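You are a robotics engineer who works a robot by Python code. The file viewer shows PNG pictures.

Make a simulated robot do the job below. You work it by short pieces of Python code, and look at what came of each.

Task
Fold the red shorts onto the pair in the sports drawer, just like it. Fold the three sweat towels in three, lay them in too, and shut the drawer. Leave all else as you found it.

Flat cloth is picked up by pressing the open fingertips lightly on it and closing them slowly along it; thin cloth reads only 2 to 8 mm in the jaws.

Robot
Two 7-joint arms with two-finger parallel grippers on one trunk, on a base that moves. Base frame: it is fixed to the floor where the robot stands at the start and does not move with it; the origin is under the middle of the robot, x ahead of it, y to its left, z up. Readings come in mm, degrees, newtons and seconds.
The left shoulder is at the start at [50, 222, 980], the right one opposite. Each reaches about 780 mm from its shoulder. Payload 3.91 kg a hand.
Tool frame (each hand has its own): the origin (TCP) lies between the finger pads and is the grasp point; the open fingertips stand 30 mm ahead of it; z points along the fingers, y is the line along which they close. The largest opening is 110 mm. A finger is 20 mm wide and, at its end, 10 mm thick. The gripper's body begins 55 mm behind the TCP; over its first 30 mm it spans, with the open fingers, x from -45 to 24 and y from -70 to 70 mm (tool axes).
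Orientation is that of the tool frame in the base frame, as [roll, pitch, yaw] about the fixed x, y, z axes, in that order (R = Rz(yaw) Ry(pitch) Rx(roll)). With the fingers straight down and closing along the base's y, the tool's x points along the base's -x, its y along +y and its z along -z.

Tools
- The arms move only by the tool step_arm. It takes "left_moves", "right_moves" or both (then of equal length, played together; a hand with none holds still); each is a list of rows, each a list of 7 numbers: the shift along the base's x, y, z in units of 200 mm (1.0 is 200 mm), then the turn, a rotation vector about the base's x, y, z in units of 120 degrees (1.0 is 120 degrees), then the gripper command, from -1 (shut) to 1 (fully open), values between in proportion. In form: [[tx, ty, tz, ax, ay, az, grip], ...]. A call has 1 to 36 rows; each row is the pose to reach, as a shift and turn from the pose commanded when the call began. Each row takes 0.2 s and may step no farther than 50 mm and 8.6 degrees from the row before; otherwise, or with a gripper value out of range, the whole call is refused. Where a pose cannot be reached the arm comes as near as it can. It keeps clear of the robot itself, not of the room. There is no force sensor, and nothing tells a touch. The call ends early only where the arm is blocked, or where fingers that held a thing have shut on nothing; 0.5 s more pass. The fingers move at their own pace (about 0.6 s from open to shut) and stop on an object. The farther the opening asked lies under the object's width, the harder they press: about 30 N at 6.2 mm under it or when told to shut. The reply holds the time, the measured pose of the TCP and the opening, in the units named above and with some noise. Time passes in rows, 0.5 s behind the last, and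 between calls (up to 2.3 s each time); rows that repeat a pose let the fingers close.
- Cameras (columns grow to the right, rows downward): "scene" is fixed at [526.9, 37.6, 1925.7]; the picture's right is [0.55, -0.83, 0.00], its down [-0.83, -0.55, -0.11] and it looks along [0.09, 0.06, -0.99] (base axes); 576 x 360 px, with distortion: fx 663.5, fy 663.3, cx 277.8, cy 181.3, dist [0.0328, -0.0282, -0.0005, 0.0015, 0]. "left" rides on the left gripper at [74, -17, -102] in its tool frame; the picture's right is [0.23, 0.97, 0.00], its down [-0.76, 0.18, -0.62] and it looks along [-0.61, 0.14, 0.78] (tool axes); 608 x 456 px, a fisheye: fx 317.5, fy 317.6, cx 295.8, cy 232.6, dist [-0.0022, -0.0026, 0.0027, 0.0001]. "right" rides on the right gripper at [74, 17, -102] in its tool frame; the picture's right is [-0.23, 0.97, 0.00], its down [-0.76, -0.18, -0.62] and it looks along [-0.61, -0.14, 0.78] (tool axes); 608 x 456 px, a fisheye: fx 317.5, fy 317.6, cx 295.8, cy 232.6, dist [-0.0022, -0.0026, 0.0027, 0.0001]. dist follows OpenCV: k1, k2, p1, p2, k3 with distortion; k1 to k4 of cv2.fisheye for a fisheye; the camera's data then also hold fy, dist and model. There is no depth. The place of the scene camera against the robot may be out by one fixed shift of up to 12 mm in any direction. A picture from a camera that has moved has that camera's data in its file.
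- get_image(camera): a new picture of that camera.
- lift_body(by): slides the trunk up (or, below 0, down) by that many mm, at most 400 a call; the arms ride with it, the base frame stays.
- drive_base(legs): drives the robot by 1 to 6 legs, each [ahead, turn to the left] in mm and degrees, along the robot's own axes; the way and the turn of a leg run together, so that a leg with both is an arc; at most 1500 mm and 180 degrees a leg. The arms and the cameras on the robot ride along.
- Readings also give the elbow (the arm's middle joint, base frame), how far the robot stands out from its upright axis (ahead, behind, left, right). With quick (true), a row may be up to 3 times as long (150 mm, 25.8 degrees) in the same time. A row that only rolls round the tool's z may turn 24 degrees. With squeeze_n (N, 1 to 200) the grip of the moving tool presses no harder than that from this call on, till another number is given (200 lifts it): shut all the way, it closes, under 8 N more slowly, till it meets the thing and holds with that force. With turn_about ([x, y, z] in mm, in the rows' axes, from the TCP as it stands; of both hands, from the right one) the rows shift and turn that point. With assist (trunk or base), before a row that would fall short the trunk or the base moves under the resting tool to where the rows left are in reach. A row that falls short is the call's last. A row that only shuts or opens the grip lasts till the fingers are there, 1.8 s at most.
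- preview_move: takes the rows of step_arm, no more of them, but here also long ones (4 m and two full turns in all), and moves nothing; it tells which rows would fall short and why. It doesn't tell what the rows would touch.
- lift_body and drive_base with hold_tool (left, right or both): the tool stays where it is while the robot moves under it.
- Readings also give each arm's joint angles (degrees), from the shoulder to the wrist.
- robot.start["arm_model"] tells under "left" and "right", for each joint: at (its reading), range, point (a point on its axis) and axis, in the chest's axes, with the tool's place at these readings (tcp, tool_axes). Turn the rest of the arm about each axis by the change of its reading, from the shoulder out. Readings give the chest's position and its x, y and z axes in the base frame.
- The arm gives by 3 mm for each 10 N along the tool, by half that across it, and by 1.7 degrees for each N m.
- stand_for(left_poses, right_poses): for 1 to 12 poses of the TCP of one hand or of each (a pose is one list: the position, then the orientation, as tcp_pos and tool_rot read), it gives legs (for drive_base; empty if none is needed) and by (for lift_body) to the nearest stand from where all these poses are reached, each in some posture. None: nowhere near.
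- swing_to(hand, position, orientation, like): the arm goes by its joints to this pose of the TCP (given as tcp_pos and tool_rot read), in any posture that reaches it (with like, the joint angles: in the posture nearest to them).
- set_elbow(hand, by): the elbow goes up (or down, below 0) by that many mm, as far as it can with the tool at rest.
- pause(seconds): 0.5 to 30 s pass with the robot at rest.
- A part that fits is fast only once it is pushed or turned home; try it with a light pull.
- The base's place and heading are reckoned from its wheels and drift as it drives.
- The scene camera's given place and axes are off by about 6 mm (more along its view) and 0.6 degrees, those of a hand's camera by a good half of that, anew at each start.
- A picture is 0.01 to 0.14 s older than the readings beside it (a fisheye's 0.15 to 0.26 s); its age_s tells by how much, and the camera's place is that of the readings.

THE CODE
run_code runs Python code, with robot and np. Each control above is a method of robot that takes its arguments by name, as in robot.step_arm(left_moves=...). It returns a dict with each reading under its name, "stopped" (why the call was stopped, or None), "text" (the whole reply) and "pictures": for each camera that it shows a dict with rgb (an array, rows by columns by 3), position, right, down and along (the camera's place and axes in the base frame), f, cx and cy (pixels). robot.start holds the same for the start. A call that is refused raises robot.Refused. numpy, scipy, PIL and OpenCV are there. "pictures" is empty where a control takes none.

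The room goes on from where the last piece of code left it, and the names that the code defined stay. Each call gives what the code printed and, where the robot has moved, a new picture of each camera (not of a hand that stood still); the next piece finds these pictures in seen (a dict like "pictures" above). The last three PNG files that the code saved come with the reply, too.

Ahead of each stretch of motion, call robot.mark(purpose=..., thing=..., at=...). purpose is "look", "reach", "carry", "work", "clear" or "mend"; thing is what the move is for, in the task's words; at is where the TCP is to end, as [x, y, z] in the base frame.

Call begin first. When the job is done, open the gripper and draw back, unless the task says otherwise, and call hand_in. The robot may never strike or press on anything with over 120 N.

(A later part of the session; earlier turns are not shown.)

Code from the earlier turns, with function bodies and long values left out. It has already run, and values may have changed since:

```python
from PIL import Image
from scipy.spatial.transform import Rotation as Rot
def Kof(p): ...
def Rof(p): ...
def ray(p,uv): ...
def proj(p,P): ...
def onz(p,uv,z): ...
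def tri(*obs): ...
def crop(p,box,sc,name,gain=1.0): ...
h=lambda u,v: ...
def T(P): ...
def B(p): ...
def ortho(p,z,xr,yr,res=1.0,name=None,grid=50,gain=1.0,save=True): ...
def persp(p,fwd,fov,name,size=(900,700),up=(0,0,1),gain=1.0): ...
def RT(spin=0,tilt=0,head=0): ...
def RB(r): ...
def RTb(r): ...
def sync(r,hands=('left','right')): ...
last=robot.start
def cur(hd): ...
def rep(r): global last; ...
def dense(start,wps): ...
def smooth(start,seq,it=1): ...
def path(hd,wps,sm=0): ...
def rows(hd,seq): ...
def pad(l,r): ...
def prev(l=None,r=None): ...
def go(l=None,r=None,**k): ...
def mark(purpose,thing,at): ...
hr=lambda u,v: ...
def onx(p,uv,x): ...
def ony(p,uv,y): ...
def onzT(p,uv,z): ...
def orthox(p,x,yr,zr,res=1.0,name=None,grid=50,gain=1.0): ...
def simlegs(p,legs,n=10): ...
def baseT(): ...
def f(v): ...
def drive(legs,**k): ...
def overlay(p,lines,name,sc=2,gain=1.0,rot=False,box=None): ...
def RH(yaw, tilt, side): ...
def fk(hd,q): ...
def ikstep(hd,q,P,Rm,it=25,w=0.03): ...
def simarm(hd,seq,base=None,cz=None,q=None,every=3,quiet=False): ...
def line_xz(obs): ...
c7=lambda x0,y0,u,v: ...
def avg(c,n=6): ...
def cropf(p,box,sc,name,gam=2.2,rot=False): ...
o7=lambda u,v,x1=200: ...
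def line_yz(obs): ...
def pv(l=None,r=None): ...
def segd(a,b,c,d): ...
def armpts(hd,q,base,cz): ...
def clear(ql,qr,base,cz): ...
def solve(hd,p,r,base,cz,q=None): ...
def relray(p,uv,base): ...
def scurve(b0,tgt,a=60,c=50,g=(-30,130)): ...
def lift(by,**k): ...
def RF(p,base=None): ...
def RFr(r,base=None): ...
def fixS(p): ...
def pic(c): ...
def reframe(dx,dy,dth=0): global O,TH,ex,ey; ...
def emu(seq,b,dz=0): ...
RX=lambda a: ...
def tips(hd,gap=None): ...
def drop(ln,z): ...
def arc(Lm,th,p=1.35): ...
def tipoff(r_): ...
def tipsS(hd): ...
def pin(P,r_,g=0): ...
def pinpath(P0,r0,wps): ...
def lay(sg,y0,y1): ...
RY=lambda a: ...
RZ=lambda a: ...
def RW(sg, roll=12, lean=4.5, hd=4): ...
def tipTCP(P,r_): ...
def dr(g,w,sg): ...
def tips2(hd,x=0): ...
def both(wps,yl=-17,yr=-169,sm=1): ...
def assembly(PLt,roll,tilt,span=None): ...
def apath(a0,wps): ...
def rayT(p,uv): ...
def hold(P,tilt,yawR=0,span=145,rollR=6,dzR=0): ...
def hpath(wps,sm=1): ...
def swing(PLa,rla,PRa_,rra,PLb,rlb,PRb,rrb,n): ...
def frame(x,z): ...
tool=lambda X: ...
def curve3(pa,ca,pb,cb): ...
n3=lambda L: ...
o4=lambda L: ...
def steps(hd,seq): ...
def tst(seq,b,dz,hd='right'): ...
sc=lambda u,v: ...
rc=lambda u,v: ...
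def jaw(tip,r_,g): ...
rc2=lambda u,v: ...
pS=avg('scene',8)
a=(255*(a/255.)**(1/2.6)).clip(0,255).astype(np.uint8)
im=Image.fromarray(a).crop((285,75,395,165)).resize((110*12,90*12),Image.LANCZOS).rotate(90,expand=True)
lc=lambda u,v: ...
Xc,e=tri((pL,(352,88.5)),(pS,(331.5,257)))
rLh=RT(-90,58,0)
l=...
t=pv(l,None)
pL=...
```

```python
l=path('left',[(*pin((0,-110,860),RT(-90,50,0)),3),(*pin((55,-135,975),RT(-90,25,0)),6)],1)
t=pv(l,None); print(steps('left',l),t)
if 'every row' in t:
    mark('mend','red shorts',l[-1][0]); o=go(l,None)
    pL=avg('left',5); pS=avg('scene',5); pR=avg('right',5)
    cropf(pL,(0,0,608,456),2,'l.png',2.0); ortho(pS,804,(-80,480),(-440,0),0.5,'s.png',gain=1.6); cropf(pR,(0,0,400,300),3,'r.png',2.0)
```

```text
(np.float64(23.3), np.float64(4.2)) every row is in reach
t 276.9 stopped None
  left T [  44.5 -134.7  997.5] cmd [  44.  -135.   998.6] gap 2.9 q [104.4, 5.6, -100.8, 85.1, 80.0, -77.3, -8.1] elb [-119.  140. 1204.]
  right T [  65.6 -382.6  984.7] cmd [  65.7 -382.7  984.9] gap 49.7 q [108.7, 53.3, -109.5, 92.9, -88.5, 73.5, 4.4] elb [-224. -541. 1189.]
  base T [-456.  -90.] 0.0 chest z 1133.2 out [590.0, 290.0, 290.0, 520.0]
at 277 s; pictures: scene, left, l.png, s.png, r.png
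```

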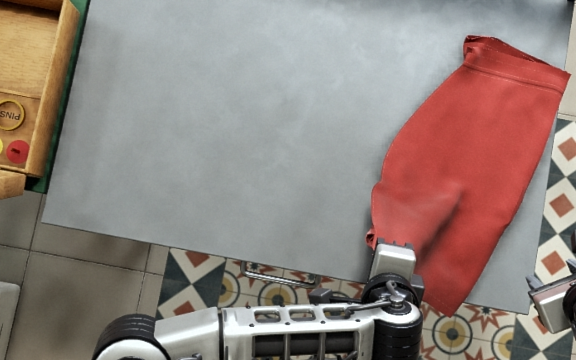

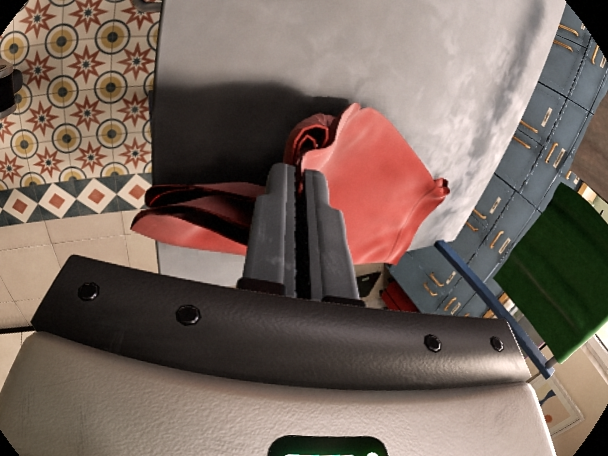

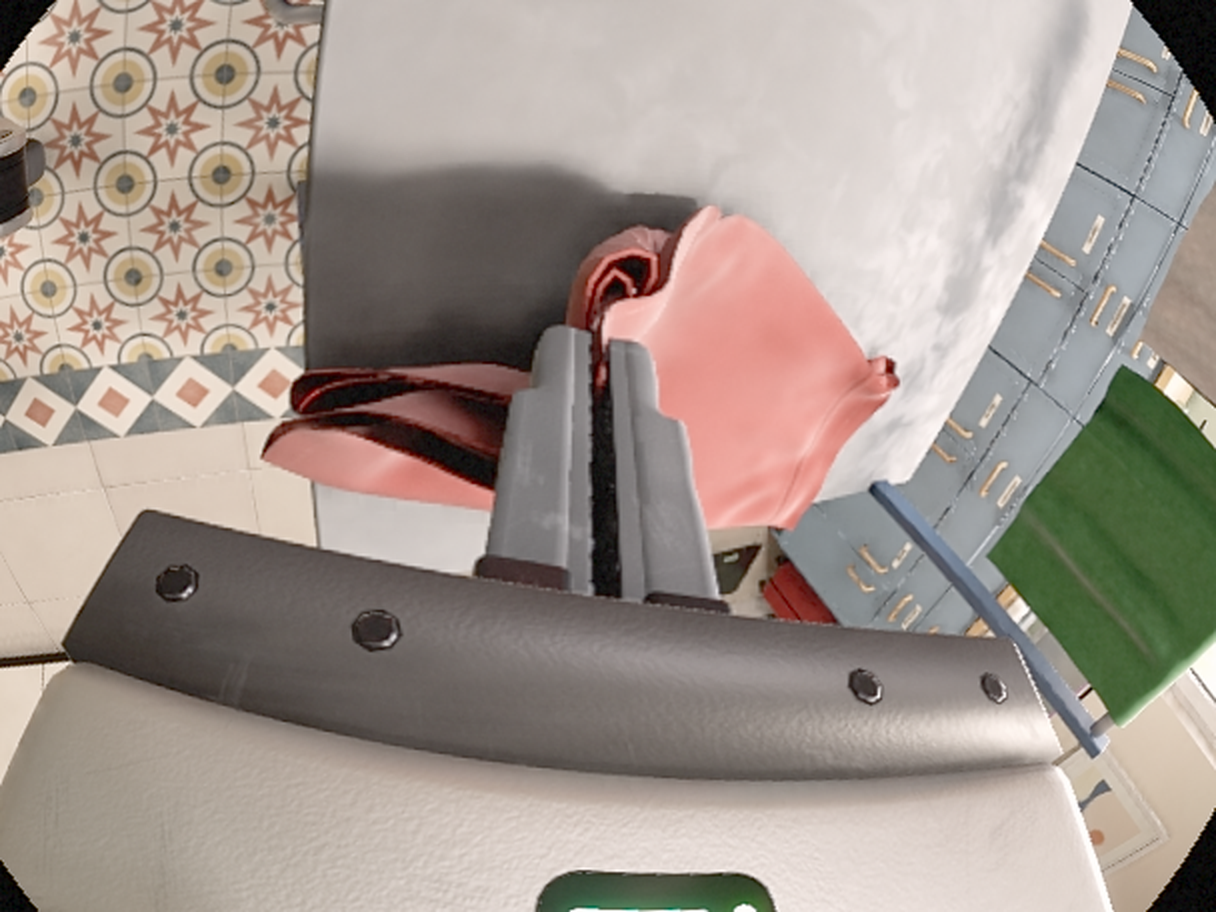

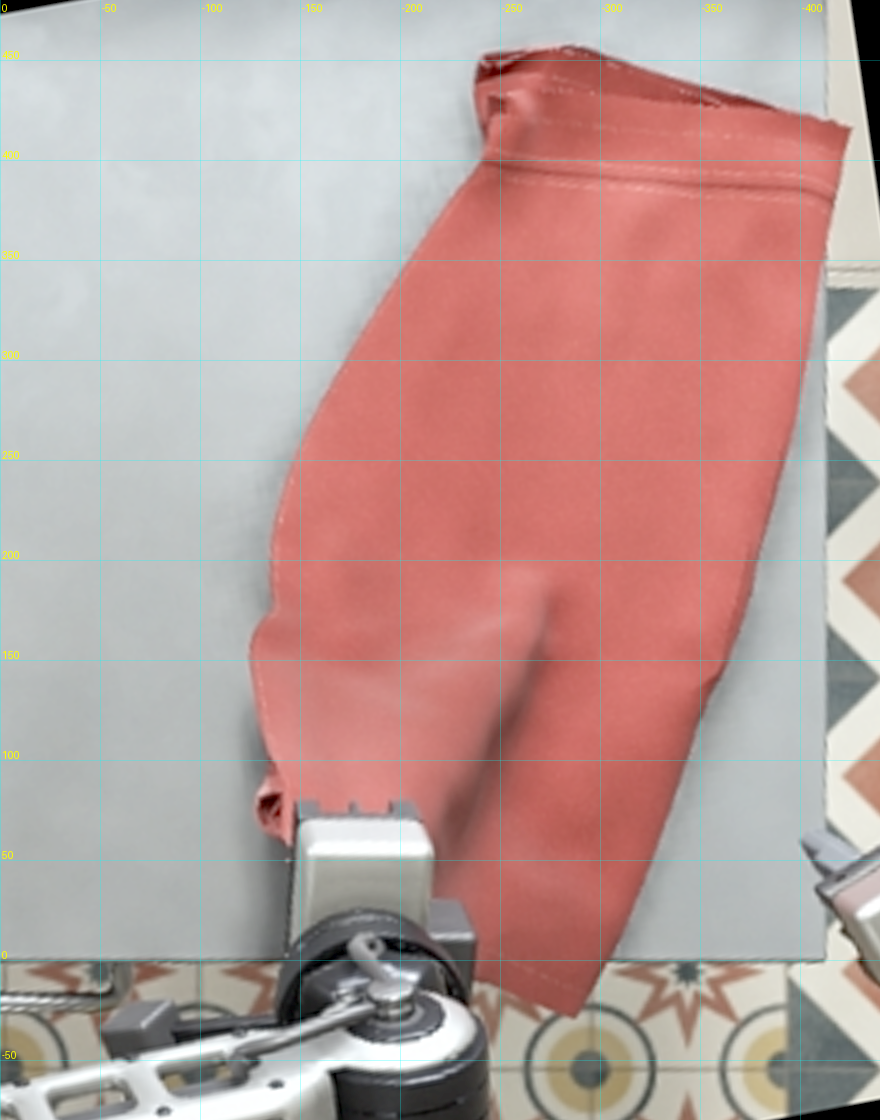

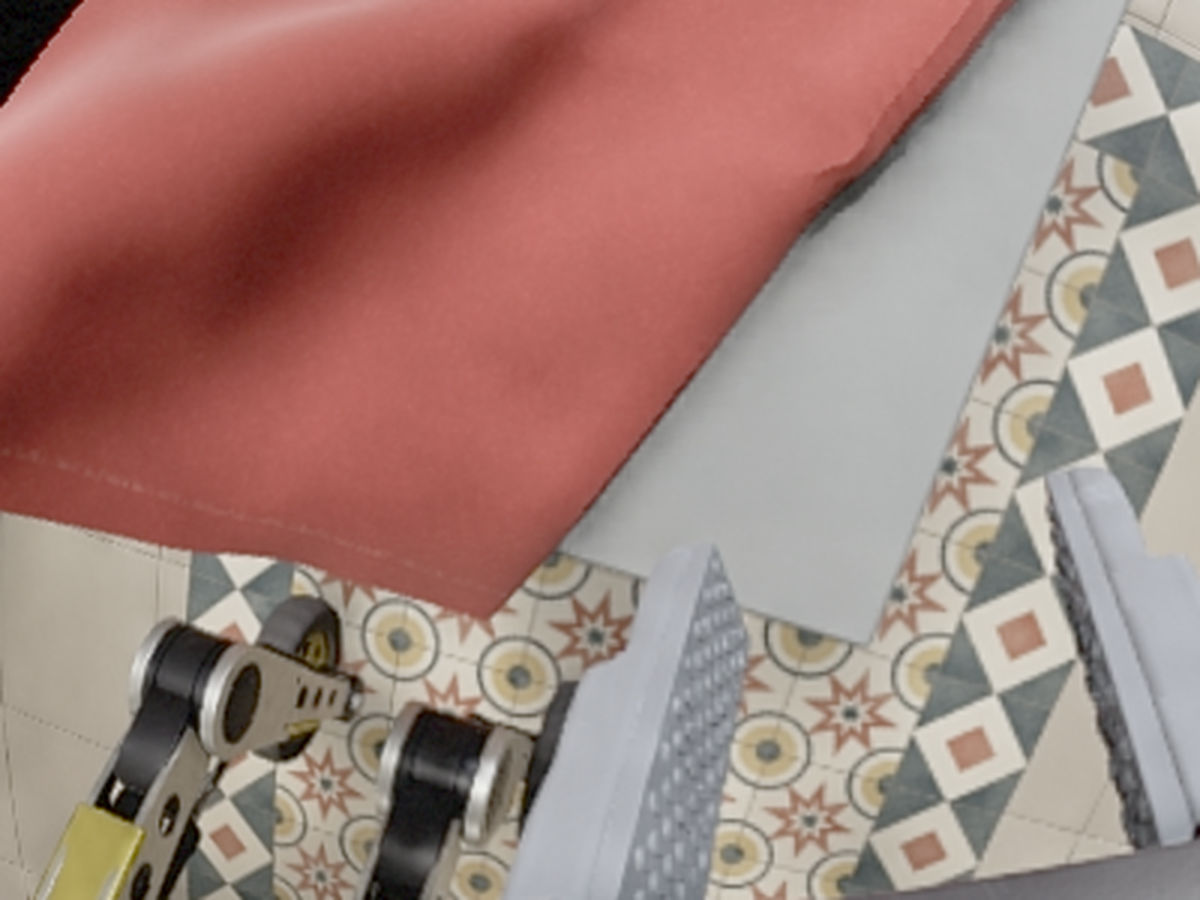

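```python
pL=avg('left',14); pS=avg('scene',10); pR=avg('right',6)
cropf(pL,(255,85,385,215),9,'l.png',2.6); cropf(pL,(120,160,280,280),8,'a.png',2.6); cropf(pS,(345,200,415,270),14,'s.png',2.0)
print(T(pL['position']),T(pR['position']))
```

```text
[ -14.01989544  -60.5551683  1082.        ] [ 108.04219775 -354.12050243 1101.2       ]
at 277 s; pictures: l.png, a.png, s.png
```

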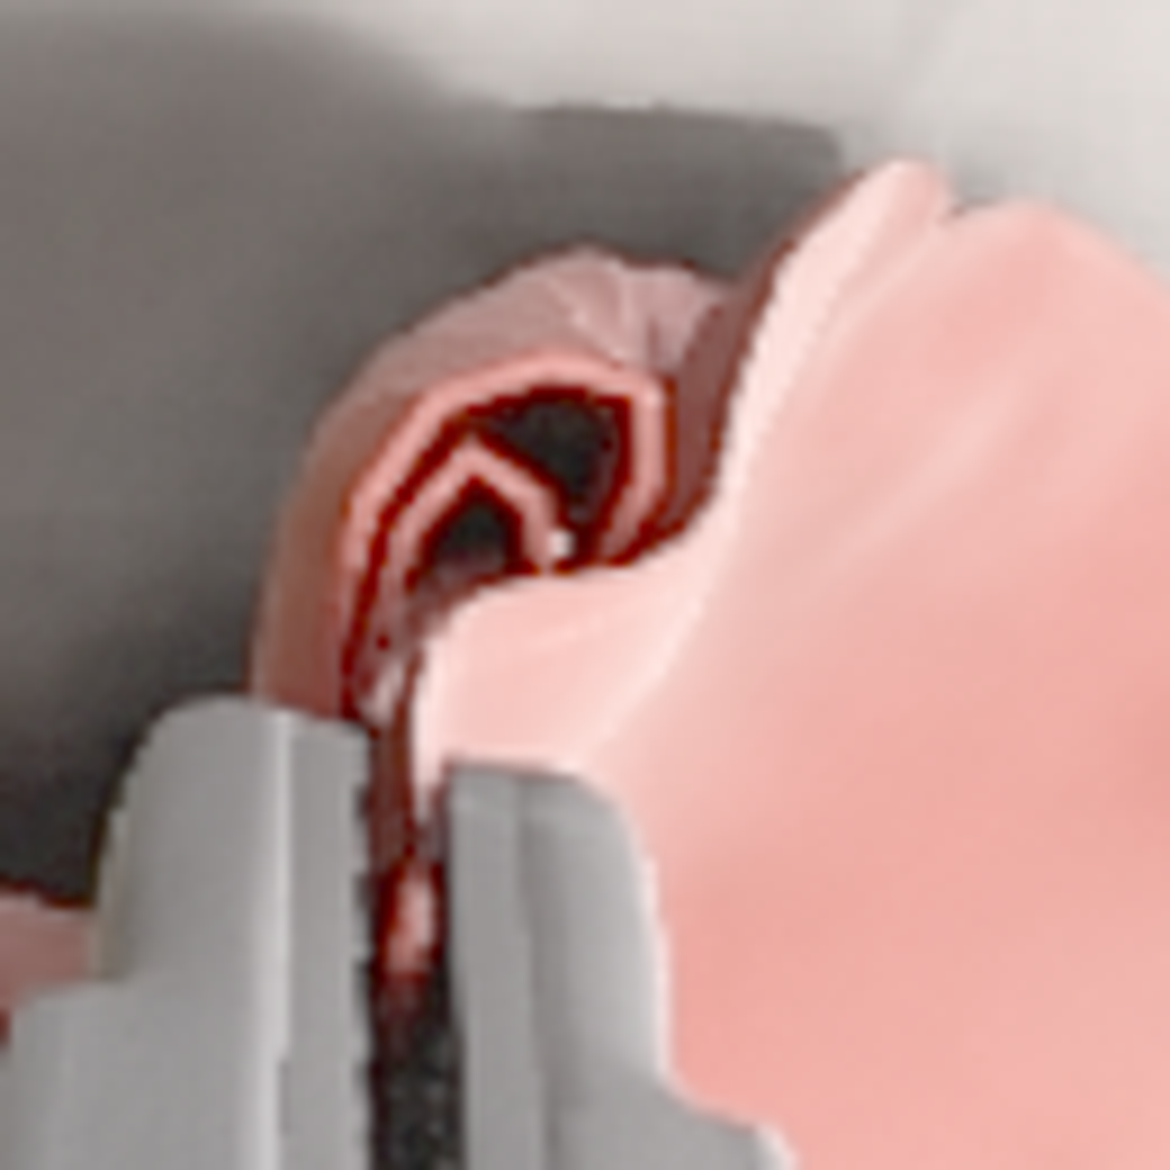

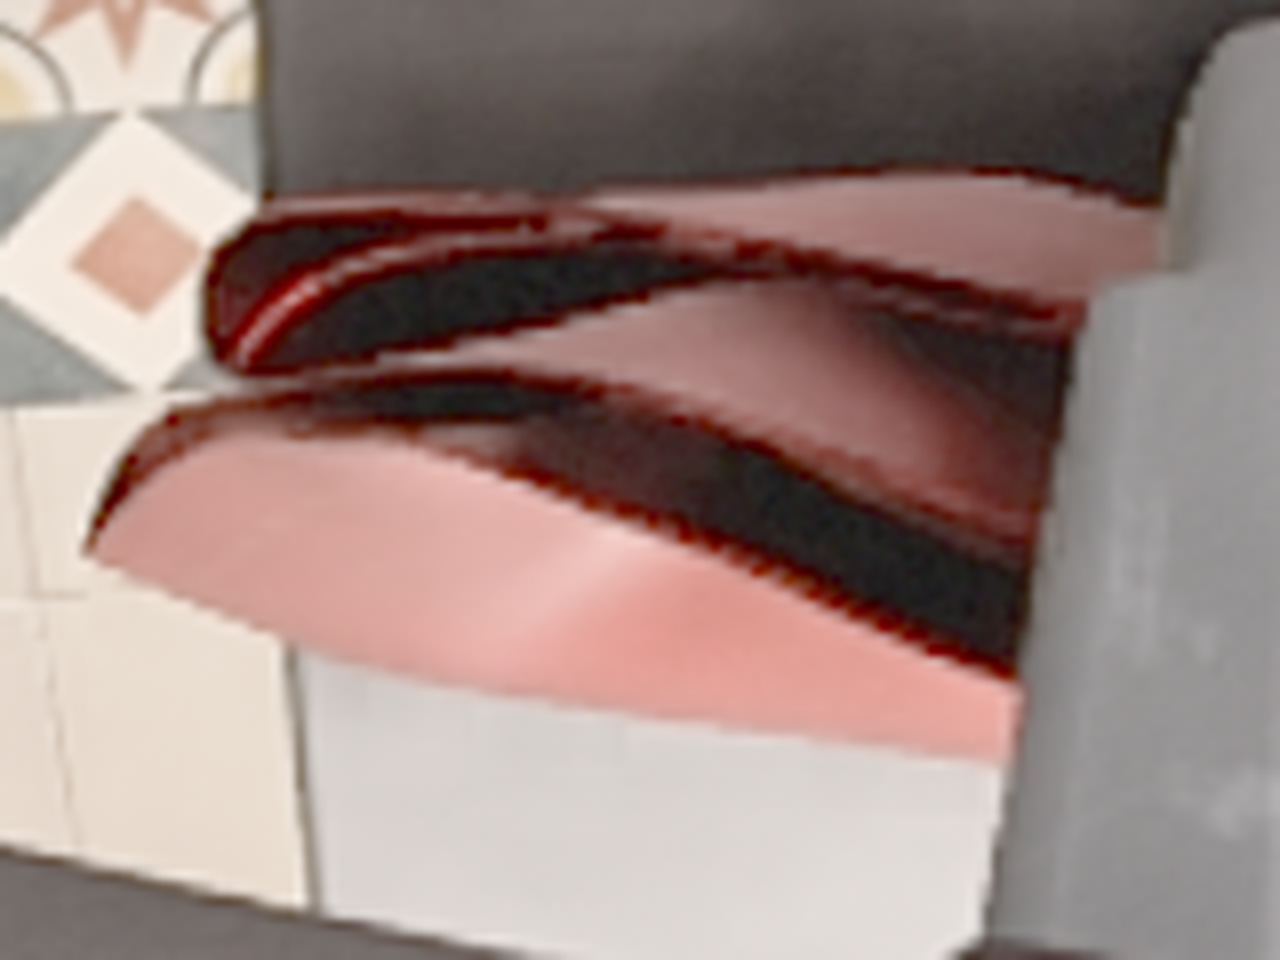

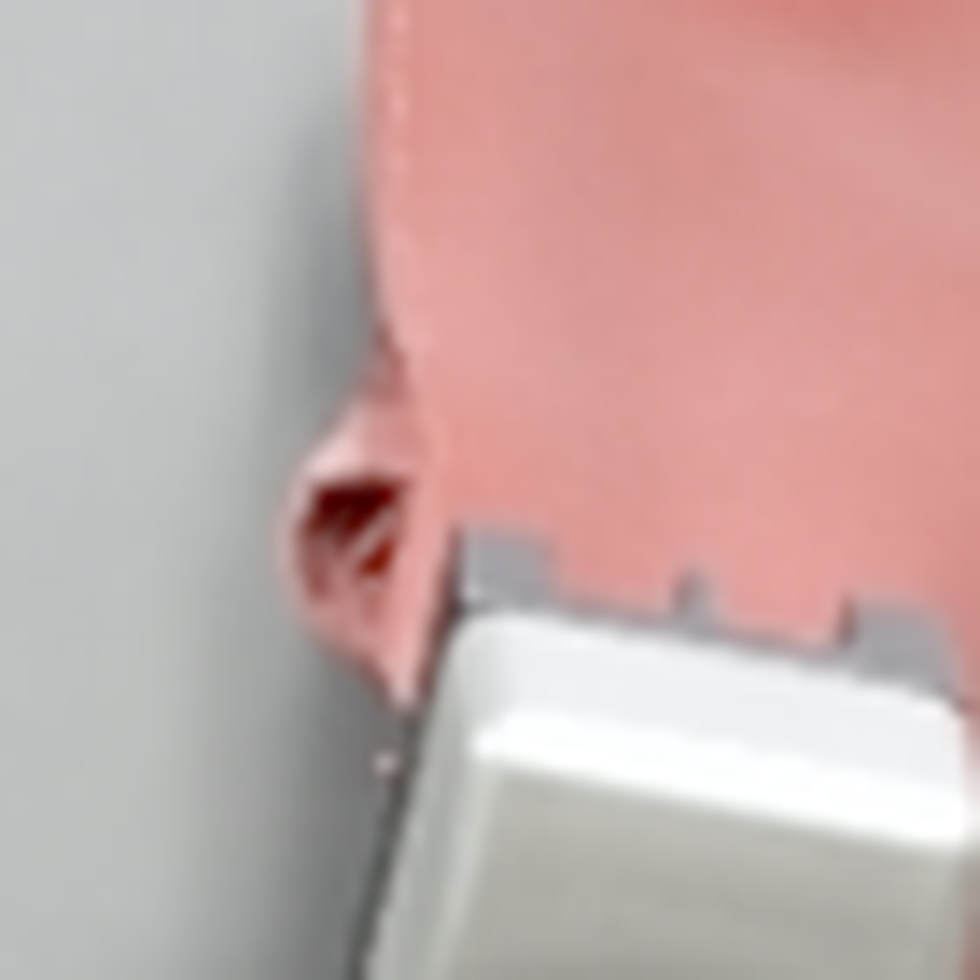

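```python
X,e=tri((pL,(131,229)),(pR,(163,205.5))); print('top inner',T(X),e)
X,e=tri((pL,(131,229)),(pS,(447.5,316))); print('top inner',T(X),e)
print('low inner',[onzT(pL,(148.5,206.5),z)[0].round(0) for z in(795,803,810)],[onzT(pL,(146,193),z)[0].round(0) for z in(795,803)])
rRh=RT(90,55,0)
P1=np.array([-100,-300,920.])
q1,w,E=simarm('right',[(P1,rRh,44)]*6,q=np.array([95,40,-115,125,20,-60,20.]),quiet=True); print(q1.round(0),w,E[-1])
seq=dense((P1,rRh,44),[(*jaw((-40,-275,785),rRh,44),4),(*jaw((-6,-275,785),rRh,44),2),(*pin((-60,-270,950),RT(90,30,0)),6),(*pin((-60,-240,1080),RT(90,0,0)),6),(*pin((60,-240,900),RT(90,-10,0)),6)])
simarm('right',seq,q=q1,every=2);
```

```text
top inner [ -25.86916447 -290.04611545  801.7       ] [0.4, 0.4]
top inner [ -26.44186464 -280.89614198  813.        ] [0.7, 0.7]
low inner [array([  -4., -267.,  795.]), array([  -5., -261.,  803.]), array([  -5., -256.,  810.])] [array([  -6., -250.,  795.]), array([  -7., -244.,  803.])]
[ 20.  54. -51. 135.  -2. -75. -21.] 80.5540268298312 [-330.120096   -543.20993218  960.68841776]
0 [ -88. -294.  895.] [ 12.  51. -46. 135.  -7. -73. -24.] err 53 1 elb [-352. -533.  940.]
2 [ -64. -281.  845.] [  8.  50. -48. 135. -12. -72. -23.] err 0 0 elb [-364. -530.  935.]
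4 [ -35. -275.  820.] [ 11.  46. -49. 127. -12. -68. -24.] err 0 0 elb [-352. -514.  920.]
6 [ -27. -274.  846.] [ 16.  45. -47. 129.  -1. -74. -29.] err 0 0 elb [-332. -513.  926.]
8 [ -45. -272.  896.] [ 25.  45. -43. 137.  17. -91. -32.] err 0 0 elb [-300. -514.  941.]
10 [ -64. -271.  947.] [  39.   45.  -42.  139.   37. -105.  -28.] err 0 0 elb [-255. -513.  972.]
12 [ -71. -265.  995.] [  65.   49.  -55.  135.   64. -107.  -18.] err 0 0 elb [-211. -525. 1057.]
14 [ -66. -255. 1039.] [  85.   47.  -64.  124.   84. -106.  -16.] err 0 0 elb [-188. -515. 1121.]
16 [ -62. -245. 1084.] [ 100.   43.  -74.  112.  101. -106.  -19.] err 0 0 elb [-178. -499. 1179.]
18 [ -39. -240. 1076.] [ 106.   39.  -85.  102.  107. -103.  -25.] err 0 0 elb [-172. -485. 1200.]
20 [   2. -240. 1016.] [101.  36. -93.  92. 104. -97. -33.] err 0 0 elb [-157. -468. 1183.]
22 [  44. -240.  956.] [ 95.  29. -96.  77. 101. -93. -42.] err 0 0 elb [-137. -440. 1155.]
23 [  65. -240.  926.] [ 92.  25. -97.  68. 100. -92. -48.] err 0 0 elb [-127. -419. 1138.]
at 277 s; pictures: none, as the robot has not moved
```

```python
def ikat(hd,P,r_,q0,base=None,cz=None):
    base=baseT() if base is None else base; cz=last['chest position'][2] if cz is None else cz
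    Rz=Rot.from_euler('z',base[2],degrees=True); c=np.array([base[0],base[1],cz])
    q,ep,er,pts=ikstep(hd,q0,Rz.inv().apply(np.array(P,float)-c),(Rz.inv()*r_).as_matrix(),60,w=0.01)
    return q,round(ep+3*er),(Rz.apply(pts[3])+c).round(0)
def swingsim(hd,q1,n=8):
    base=baseT(); Rz=Rot.from_euler('z',base[2],degrees=True); c=np.array([base[0],base[1],last['chest position'][2]]); q0=np.array(last[hd+'_joint angles'])
    for s in np.linspace(0,1,n+1):
        p,M,pts,_=fk(hd,q0+(q1-q0)*s); print(round(s,2),'tcp',(Rz.apply(p)+c).round(0),'z',Rz.apply(M[:,2]).round(2),'elb',(Rz.apply(pts[3])+c).round(0))
P1=np.array([-75,-285,880.])
for q0 in([90,25,-125,120,20,-75,30],[70,50,-100,130,20,-70,0],[30,50,-60,130,0,-70,-20]):
    print(ikat('right',P1,rRh,np.array(q0,float)))
q1=ikat('right',P1,rRh,np.array([90,25,-125,120,20,-75,30.]))[0]; swingsim('right',q1)
```

```text
(array([  90.28722757,   53.317838  , -132.9800765 ,  142.06639826,
         -1.36826308,  -81.27525059,   24.25845415]), 0, array([-216., -542., 1120.]))
(array([  61.9353858 ,   61.46627026, -102.19446269,  142.05839958,
         -3.84927368,  -80.46564036,    6.45483107]), 0, array([-267., -564., 1054.]))
(array([ 22.34337213,  58.17732992, -59.82688698, 142.05210635,
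        -6.26683994, -78.64792404, -14.20620893]), 0, array([-331., -556.,  978.]))
0.0 tcp [  69. -381.  985.] z [ 0.26 -0.   -0.97] elb [-221. -539. 1189.]
0.12 tcp [  54. -296.  959.] z [ 0.27  0.34 -0.9 ] elb [-219. -539. 1180.]
0.25 tcp [  32. -226.  955.] z [ 0.28  0.61 -0.74] elb [-217. -540. 1172.]
0.38 tcp [  15. -179.  962.] z [ 0.34  0.77 -0.54] elb [-216. -540. 1163.]
0.5 tcp [   6. -158.  969.] z [ 0.46  0.81 -0.36] elb [-215. -540. 1155.]
0.62 tcp [   2. -163.  964.] z [ 0.62  0.73 -0.27] elb [-215. -541. 1146.]
0.75 tcp [  -6. -189.  943.] z [ 0.78  0.55 -0.3 ] elb [-215. -541. 1137.]
0.88 tcp [ -30. -232.  910.] z [ 0.85  0.3  -0.43] elb [-215. -541. 1129.]
1.0 tcp [ -75. -285.  880.] z [ 0.82 -0.   -0.57] elb [-216. -542. 1120.]
at 277 s; pictures: none, as the robot has not moved
```

```python
st=cur('right')
for yy in(-270,-220):
  for hd_,t in((0,40),(0,50),(-15,45),(-15,55),(-30,50)):
    rr=RT(-90+hd_,t,hd_); h_=np.array([np.cos(np.radians(hd_)),np.sin(np.radians(hd_)),0])
    G=np.array([-8,yy,788.])
    seq=dense(st,[(*jaw(G-45*h_+[0,-10,60],rr,44),10),(*jaw(G-35*h_,rr,44),3),(*jaw(G,rr,44),2)])
    q,w,E=simarm('right',seq,quiet=True); print(yy,hd_,t,round(w),q.round(0),E[-1].round(0),pv(None,seq)[:110])
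```

```text
-270 0 40 0 [  69.   51. -101.  122. -159.   69.   -1.] [-219. -532. 1056.] every row is in reach
-270 0 50 38 [  98.   36. -137.  123. -162.   68.   31.] [-156. -474. 1152.] right hand would fall short: row 10, 11, 12, 13, 14, 15 (row 10: joint 3, 5 at its end (1 is at the shoulder);
-270 -15 45 0 [  81.   40. -119.  121. -159.   81.   27.] [-171. -490. 1088.] every row is in reach
-270 -15 55 0 [  93.   27. -140.  121. -164.   86.   49.] [-133. -433. 1130.] every row is in reach
-270 -30 50 0 [  91.   24. -131.  116. -147.   90.   51.] [-128. -420. 1123.] every row is in reach
-220 0 40 0 [  76.   40. -109.  119. -156.   73.    9.] [-174. -488. 1069.] every row is in reach
-220 0 50 5 [ 101.   19. -147.  122. -164.   71.   50.] [-122. -396. 1171.] every row is in reach
-220 -15 45 0 [  87.   27. -124.  117. -152.   83.   36.] [-133. -430. 1109.] every row is in reach
-220 -15 55 0 [  91.   17. -136.  118. -157.   89.   51.] [-117. -386. 1124.] every row is in reach
-220 -30 50 0 [  92.   13. -132.  111. -139.   90.   55.] [-111. -362. 1132.] every row is in reach
at 277 s; pictures: scene
```

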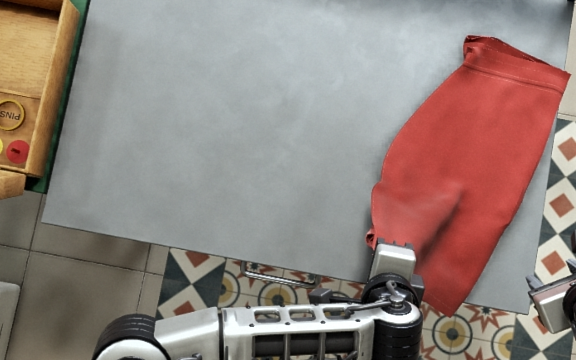

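```python
hd_=-22; rRh=RT(-90+hd_,50,hd_); hR=np.array([np.cos(np.radians(hd_)),np.sin(np.radians(hd_)),0])
G=np.array([-8,-268,790.])
r=path('right',[((-40,-335,940),RT(-128,32,-15),48,5),(*jaw(G-62*hR+[0,0,8],rRh,46),6)],1)
t=pv(None,r); print(steps('right',r),t); simarm('right',r)
if 'every row' in t:
    mark('reach','red shorts',r[-1][0]); o=go(None,r)
    pR=avg('right',8); pL=avg('left',4); pS=avg('scene',4)
    cropf(pR,(0,0,608,456),2,'r.png',2.2); cropf(pL,(60,100,340,330),4,'l.png',2.2)
```

```text
(np.float64(24.9), np.float64(5.1)) every row is in reach
0 [  45. -373.  976.] [ 107.   57. -108.  103.  -96.   73.    9.] err 0 0 elb [-234. -551. 1181.]
3 [ -19. -345.  949.] [ 101.   63. -106.  126. -118.   77.   20.] err 0 0 elb [-253. -567. 1156.]
6 [ -51. -304.  905.] [  90.   54. -109.  135. -141.   87.   31.] err 0 0 elb [-214. -541. 1126.]
9 [ -68. -257.  852.] [  84.   35. -121.  131. -155.   98.   42.] err 0 0 elb [-154. -468. 1095.]
10 [ -73. -242.  835.] [  83.   27. -126.  128. -157.  101.   47.] err 0 0 elb [-137. -434. 1089.]
t 279.8 stopped None
  left T [  44.9 -135.1  997.8] cmd [  44.  -135.   998.6] gap 2.9 q [104.4, 5.5, -100.8, 85.0, 80.0, -77.3, -8.3] elb [-119.  140. 1203.]
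  right T [ -73.4 -241.9  834.6] cmd [ -73.1 -241.7  834.9] gap 46.4 q [86.5, 24.9, -128.8, 127.5, -154.1, 98.9, 50.1] elb [-134. -425. 1103.]
  base T [-456.  -90.] 0.0 chest z 1133.0 out [530.0, 290.0, 290.0, 400.0]
at 280 s; pictures: scene, right, r.png, l.png
```

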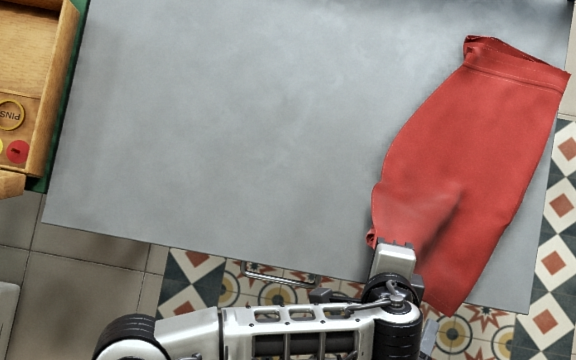

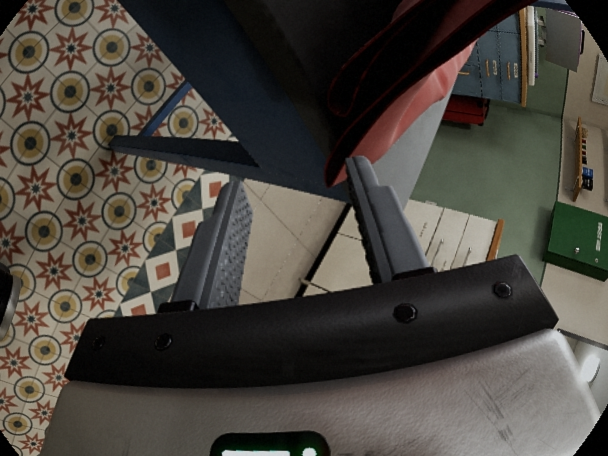

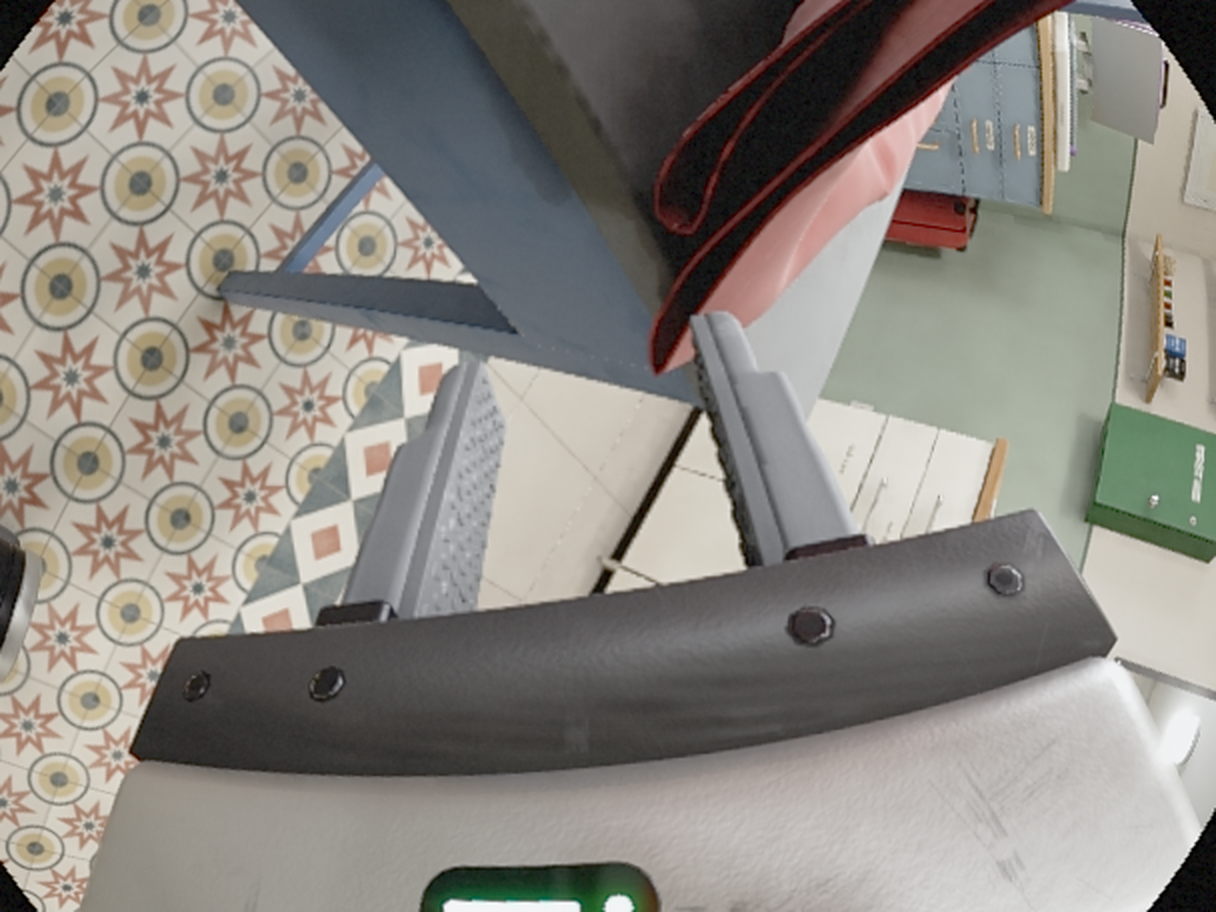

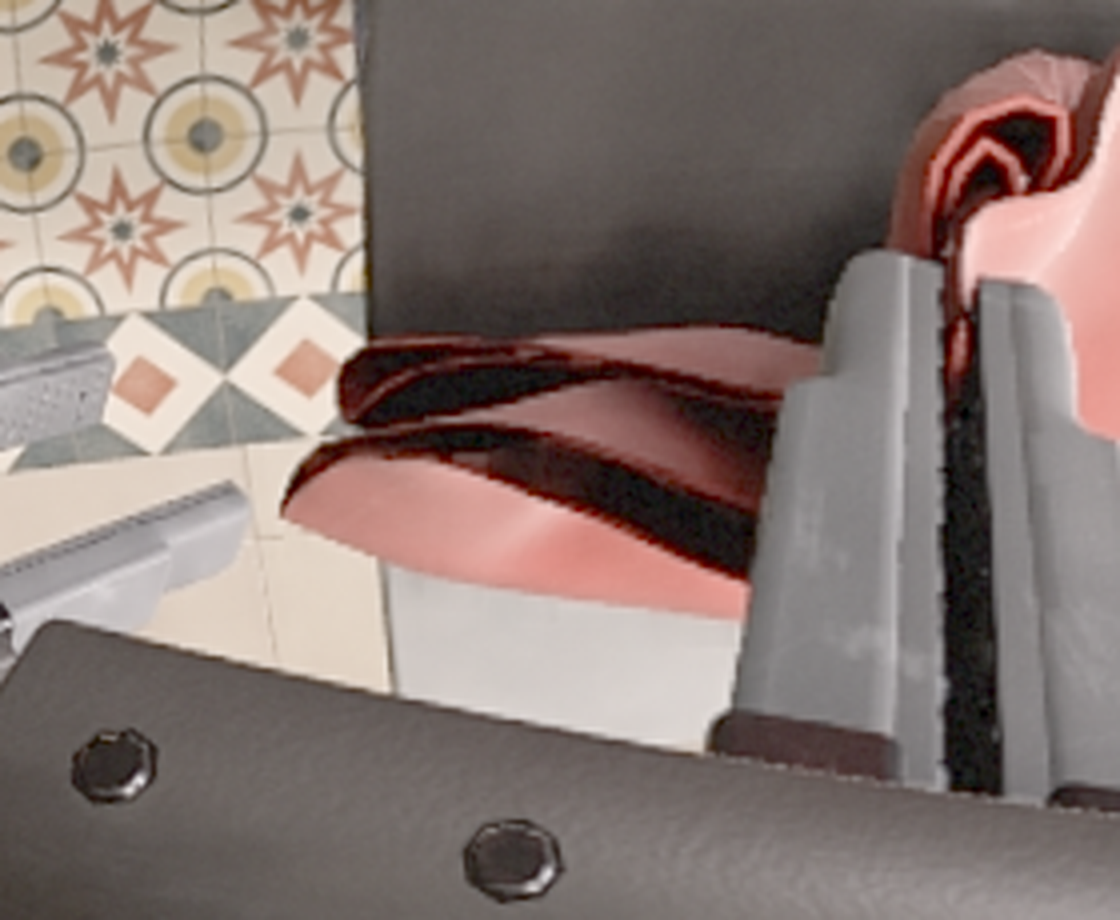

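```python
pR=avg('right',12); pL=avg('left',10)
cropf(pR,(300,0,560,200),5,'r.png',3.0)
l8=lambda u,v:(120+u/8-.44,160+v/8-.44); r2=lambda u,v:(u/2-.25,v/2-.25)
cL={'low under':[(230,372),(208,330),(212,260),(260,212),(400,212),(560,215),(680,245),(850,285),(1080,320)],
    'low upper':[(230,372),(260,335),(330,280),(420,250),(560,238),(680,245),(850,290),(1080,335)],
    'top under':[(90,550),(120,470),(175,415),(300,390),(480,370),(620,395),(800,460),(1030,555)],
    'top upper':[(90,550),(140,470),(220,435),(400,435),(520,480),(700,535),(860,610),(1020,680)]}
cR={'low under':[(692,232),(660,220),(657,190),(685,140),(740,85),(800,35)],
    'low upper':[(692,232),(712,180),(750,115),(810,50)],
    'top under':[(657,372),(655,335),(690,270),(740,215),(810,160),(880,100),(960,30)],
    'top upper':[(657,372),(690,320),(740,250),(820,175),(900,115),(980,60)]}
for k in cL:
    print(k,[(T(X).round(0).tolist(),e) for X,e in curve3(pR,[r2(*u) for u in cR[k]],pL,[l8(*u) for u in cL[k]])])
```

```text
low under [([-5.0, -248.0, 821.0], 0.0), ([-7.0, -242.0, 814.0], 0.0), ([-5.0, -234.0, 816.0], 0.0), ([-1.0, -221.0, 828.0], 0.0), ([20.0, -219.0, 835.0], 0.0), ([24.0, -208.0, 853.0], 0.0)]
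low upper [([-4.0, -249.0, 820.0], 0.0), ([2.0, -236.0, 829.0], 0.0), ([11.0, -222.0, 841.0], 0.0), ([18.0, -209.0, 857.0], 0.0)]
top under [([-25.0, -289.0, 802.0], 0.1), ([-21.0, -276.0, 804.0], 0.0), ([-13.0, -254.0, 822.0], 0.0), ([-5.0, -241.0, 838.0], 0.0), ([-4.0, -224.0, 860.0], 0.0), ([-0.0, -211.0, 877.0], 0.0), ([7.0, -199.0, 893.0], 0.0)]
top upper [([-25.0, -289.0, 802.0], 0.1), ([-20.0, -267.0, 820.0], 0.0), ([-12.0, -246.0, 839.0], 0.0), ([-5.0, -228.0, 862.0], 0.0), ([-2.0, -214.0, 881.0], 0.0), ([-1.0, -201.0, 897.0], 0.0)]
at 280 s; pictures: r.png
```

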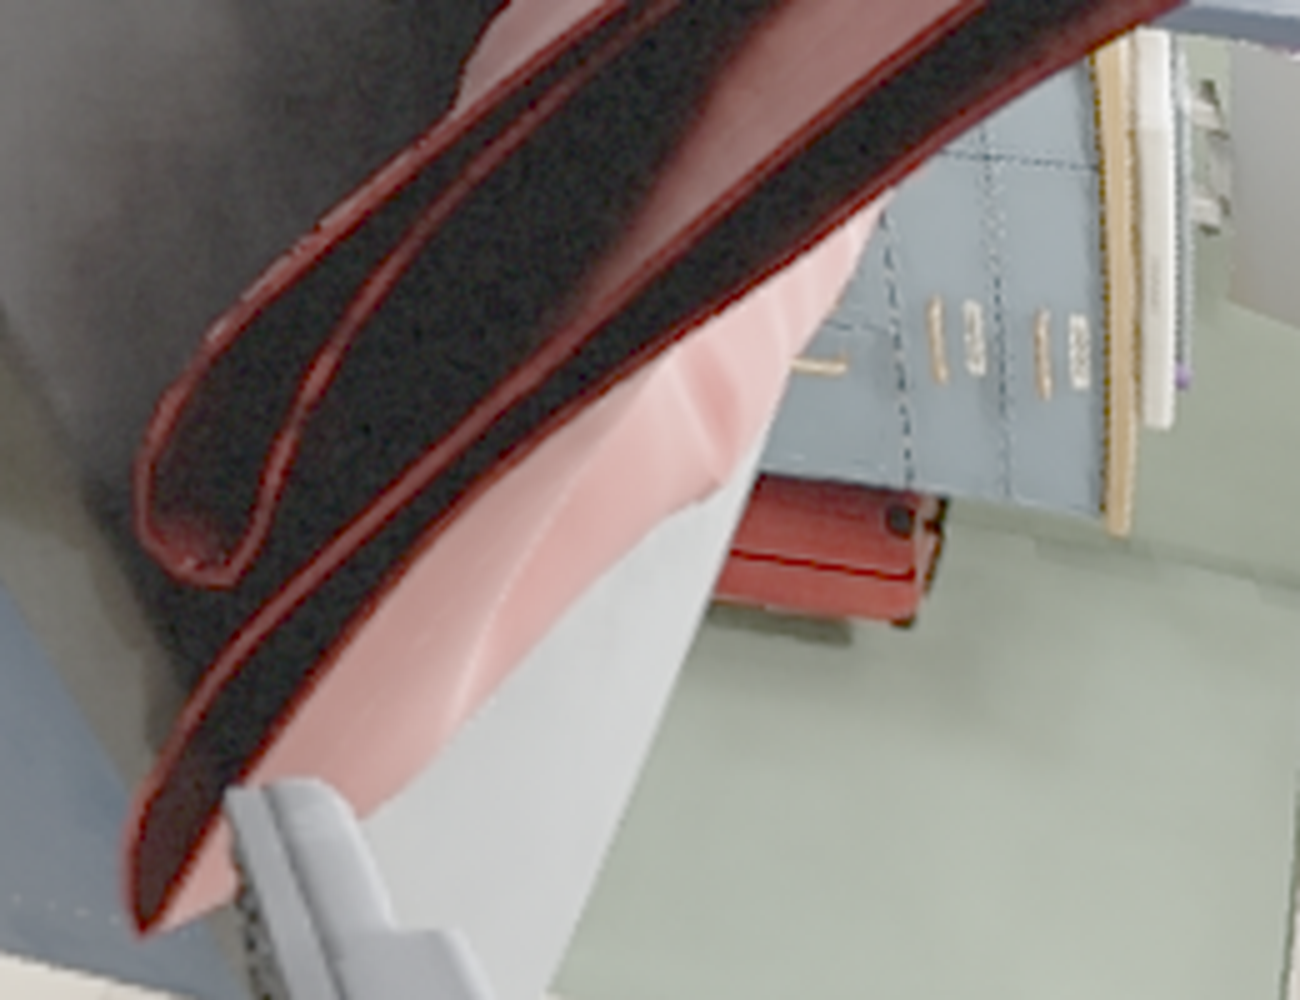

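```python
Pl=np.array([55,-135,975.])
l=pinpath(Pl,RT(-90,25,0),[(Pl+[-15,8,8],RT(-190,12,0),0,14)])
t=pv(l,None); print(steps('left',l),t); simarm('left',l,every=4)
if 'every row' in t:
    mark('mend','red shorts',l[-1][0]); o=go(l,None)
    pR=avg('right',8); pL=avg('left',8); pS=avg('scene',4)
    cropf(pR,(250,0,560,250),4,'r.png',2.8); cropf(pL,(0,0,608,456),2,'l.png',2.2); ortho(pS,804,(-80,480),(-440,0),0.5,'s.png',gain=1.6)
```

```text
(np.float64(1.4), np.float64(7.2)) every row is in reach
0 [  43. -134.  999.] [ 104.    6. -100.   86.   81.  -78.  -16.] err 0 0 elb [-116.  144. 1202.]
4 [  41. -131. 1002.] [102.   8. -96.  85.  83. -79. -48.] err 0 0 elb [-114.  153. 1193.]
8 [  38. -129. 1005.] [101.   8. -94.  82.  86. -82. -79.] err 0 0 elb [-113.  152. 1190.]
12 [  35. -127. 1008.] [ 101.    6.  -94.   79.   90.  -85. -110.] err 0 0 elb [-113.  143. 1191.]
13 [  35. -127. 1008.] [ 102.    5.  -94.   78.   91.  -86. -118.] err 0 0 elb [-113.  140. 1192.]
t 283.1 stopped None
  left T [  35.6 -126.5 1007.2] cmd [  34.6 -127.  1008.4] gap 2.9 q [103.7, 5.3, -97.1, 76.9, 93.2, -83.6, -118.5] elb [-118.  139. 1200.]
  right T [ -73.3 -241.5  834.6] cmd [ -73.1 -241.7  834.9] gap 46.4 q [86.6, 24.9, -128.7, 127.6, -154.0, 98.9, 50.0] elb [-134. -425. 1103.]
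  base T [-456.  -90.] 0.0 chest z 1131.9 out [570.0, 290.0, 290.0, 400.0]
at 283 s; pictures: scene, left, r.png, l.png, s.png
```

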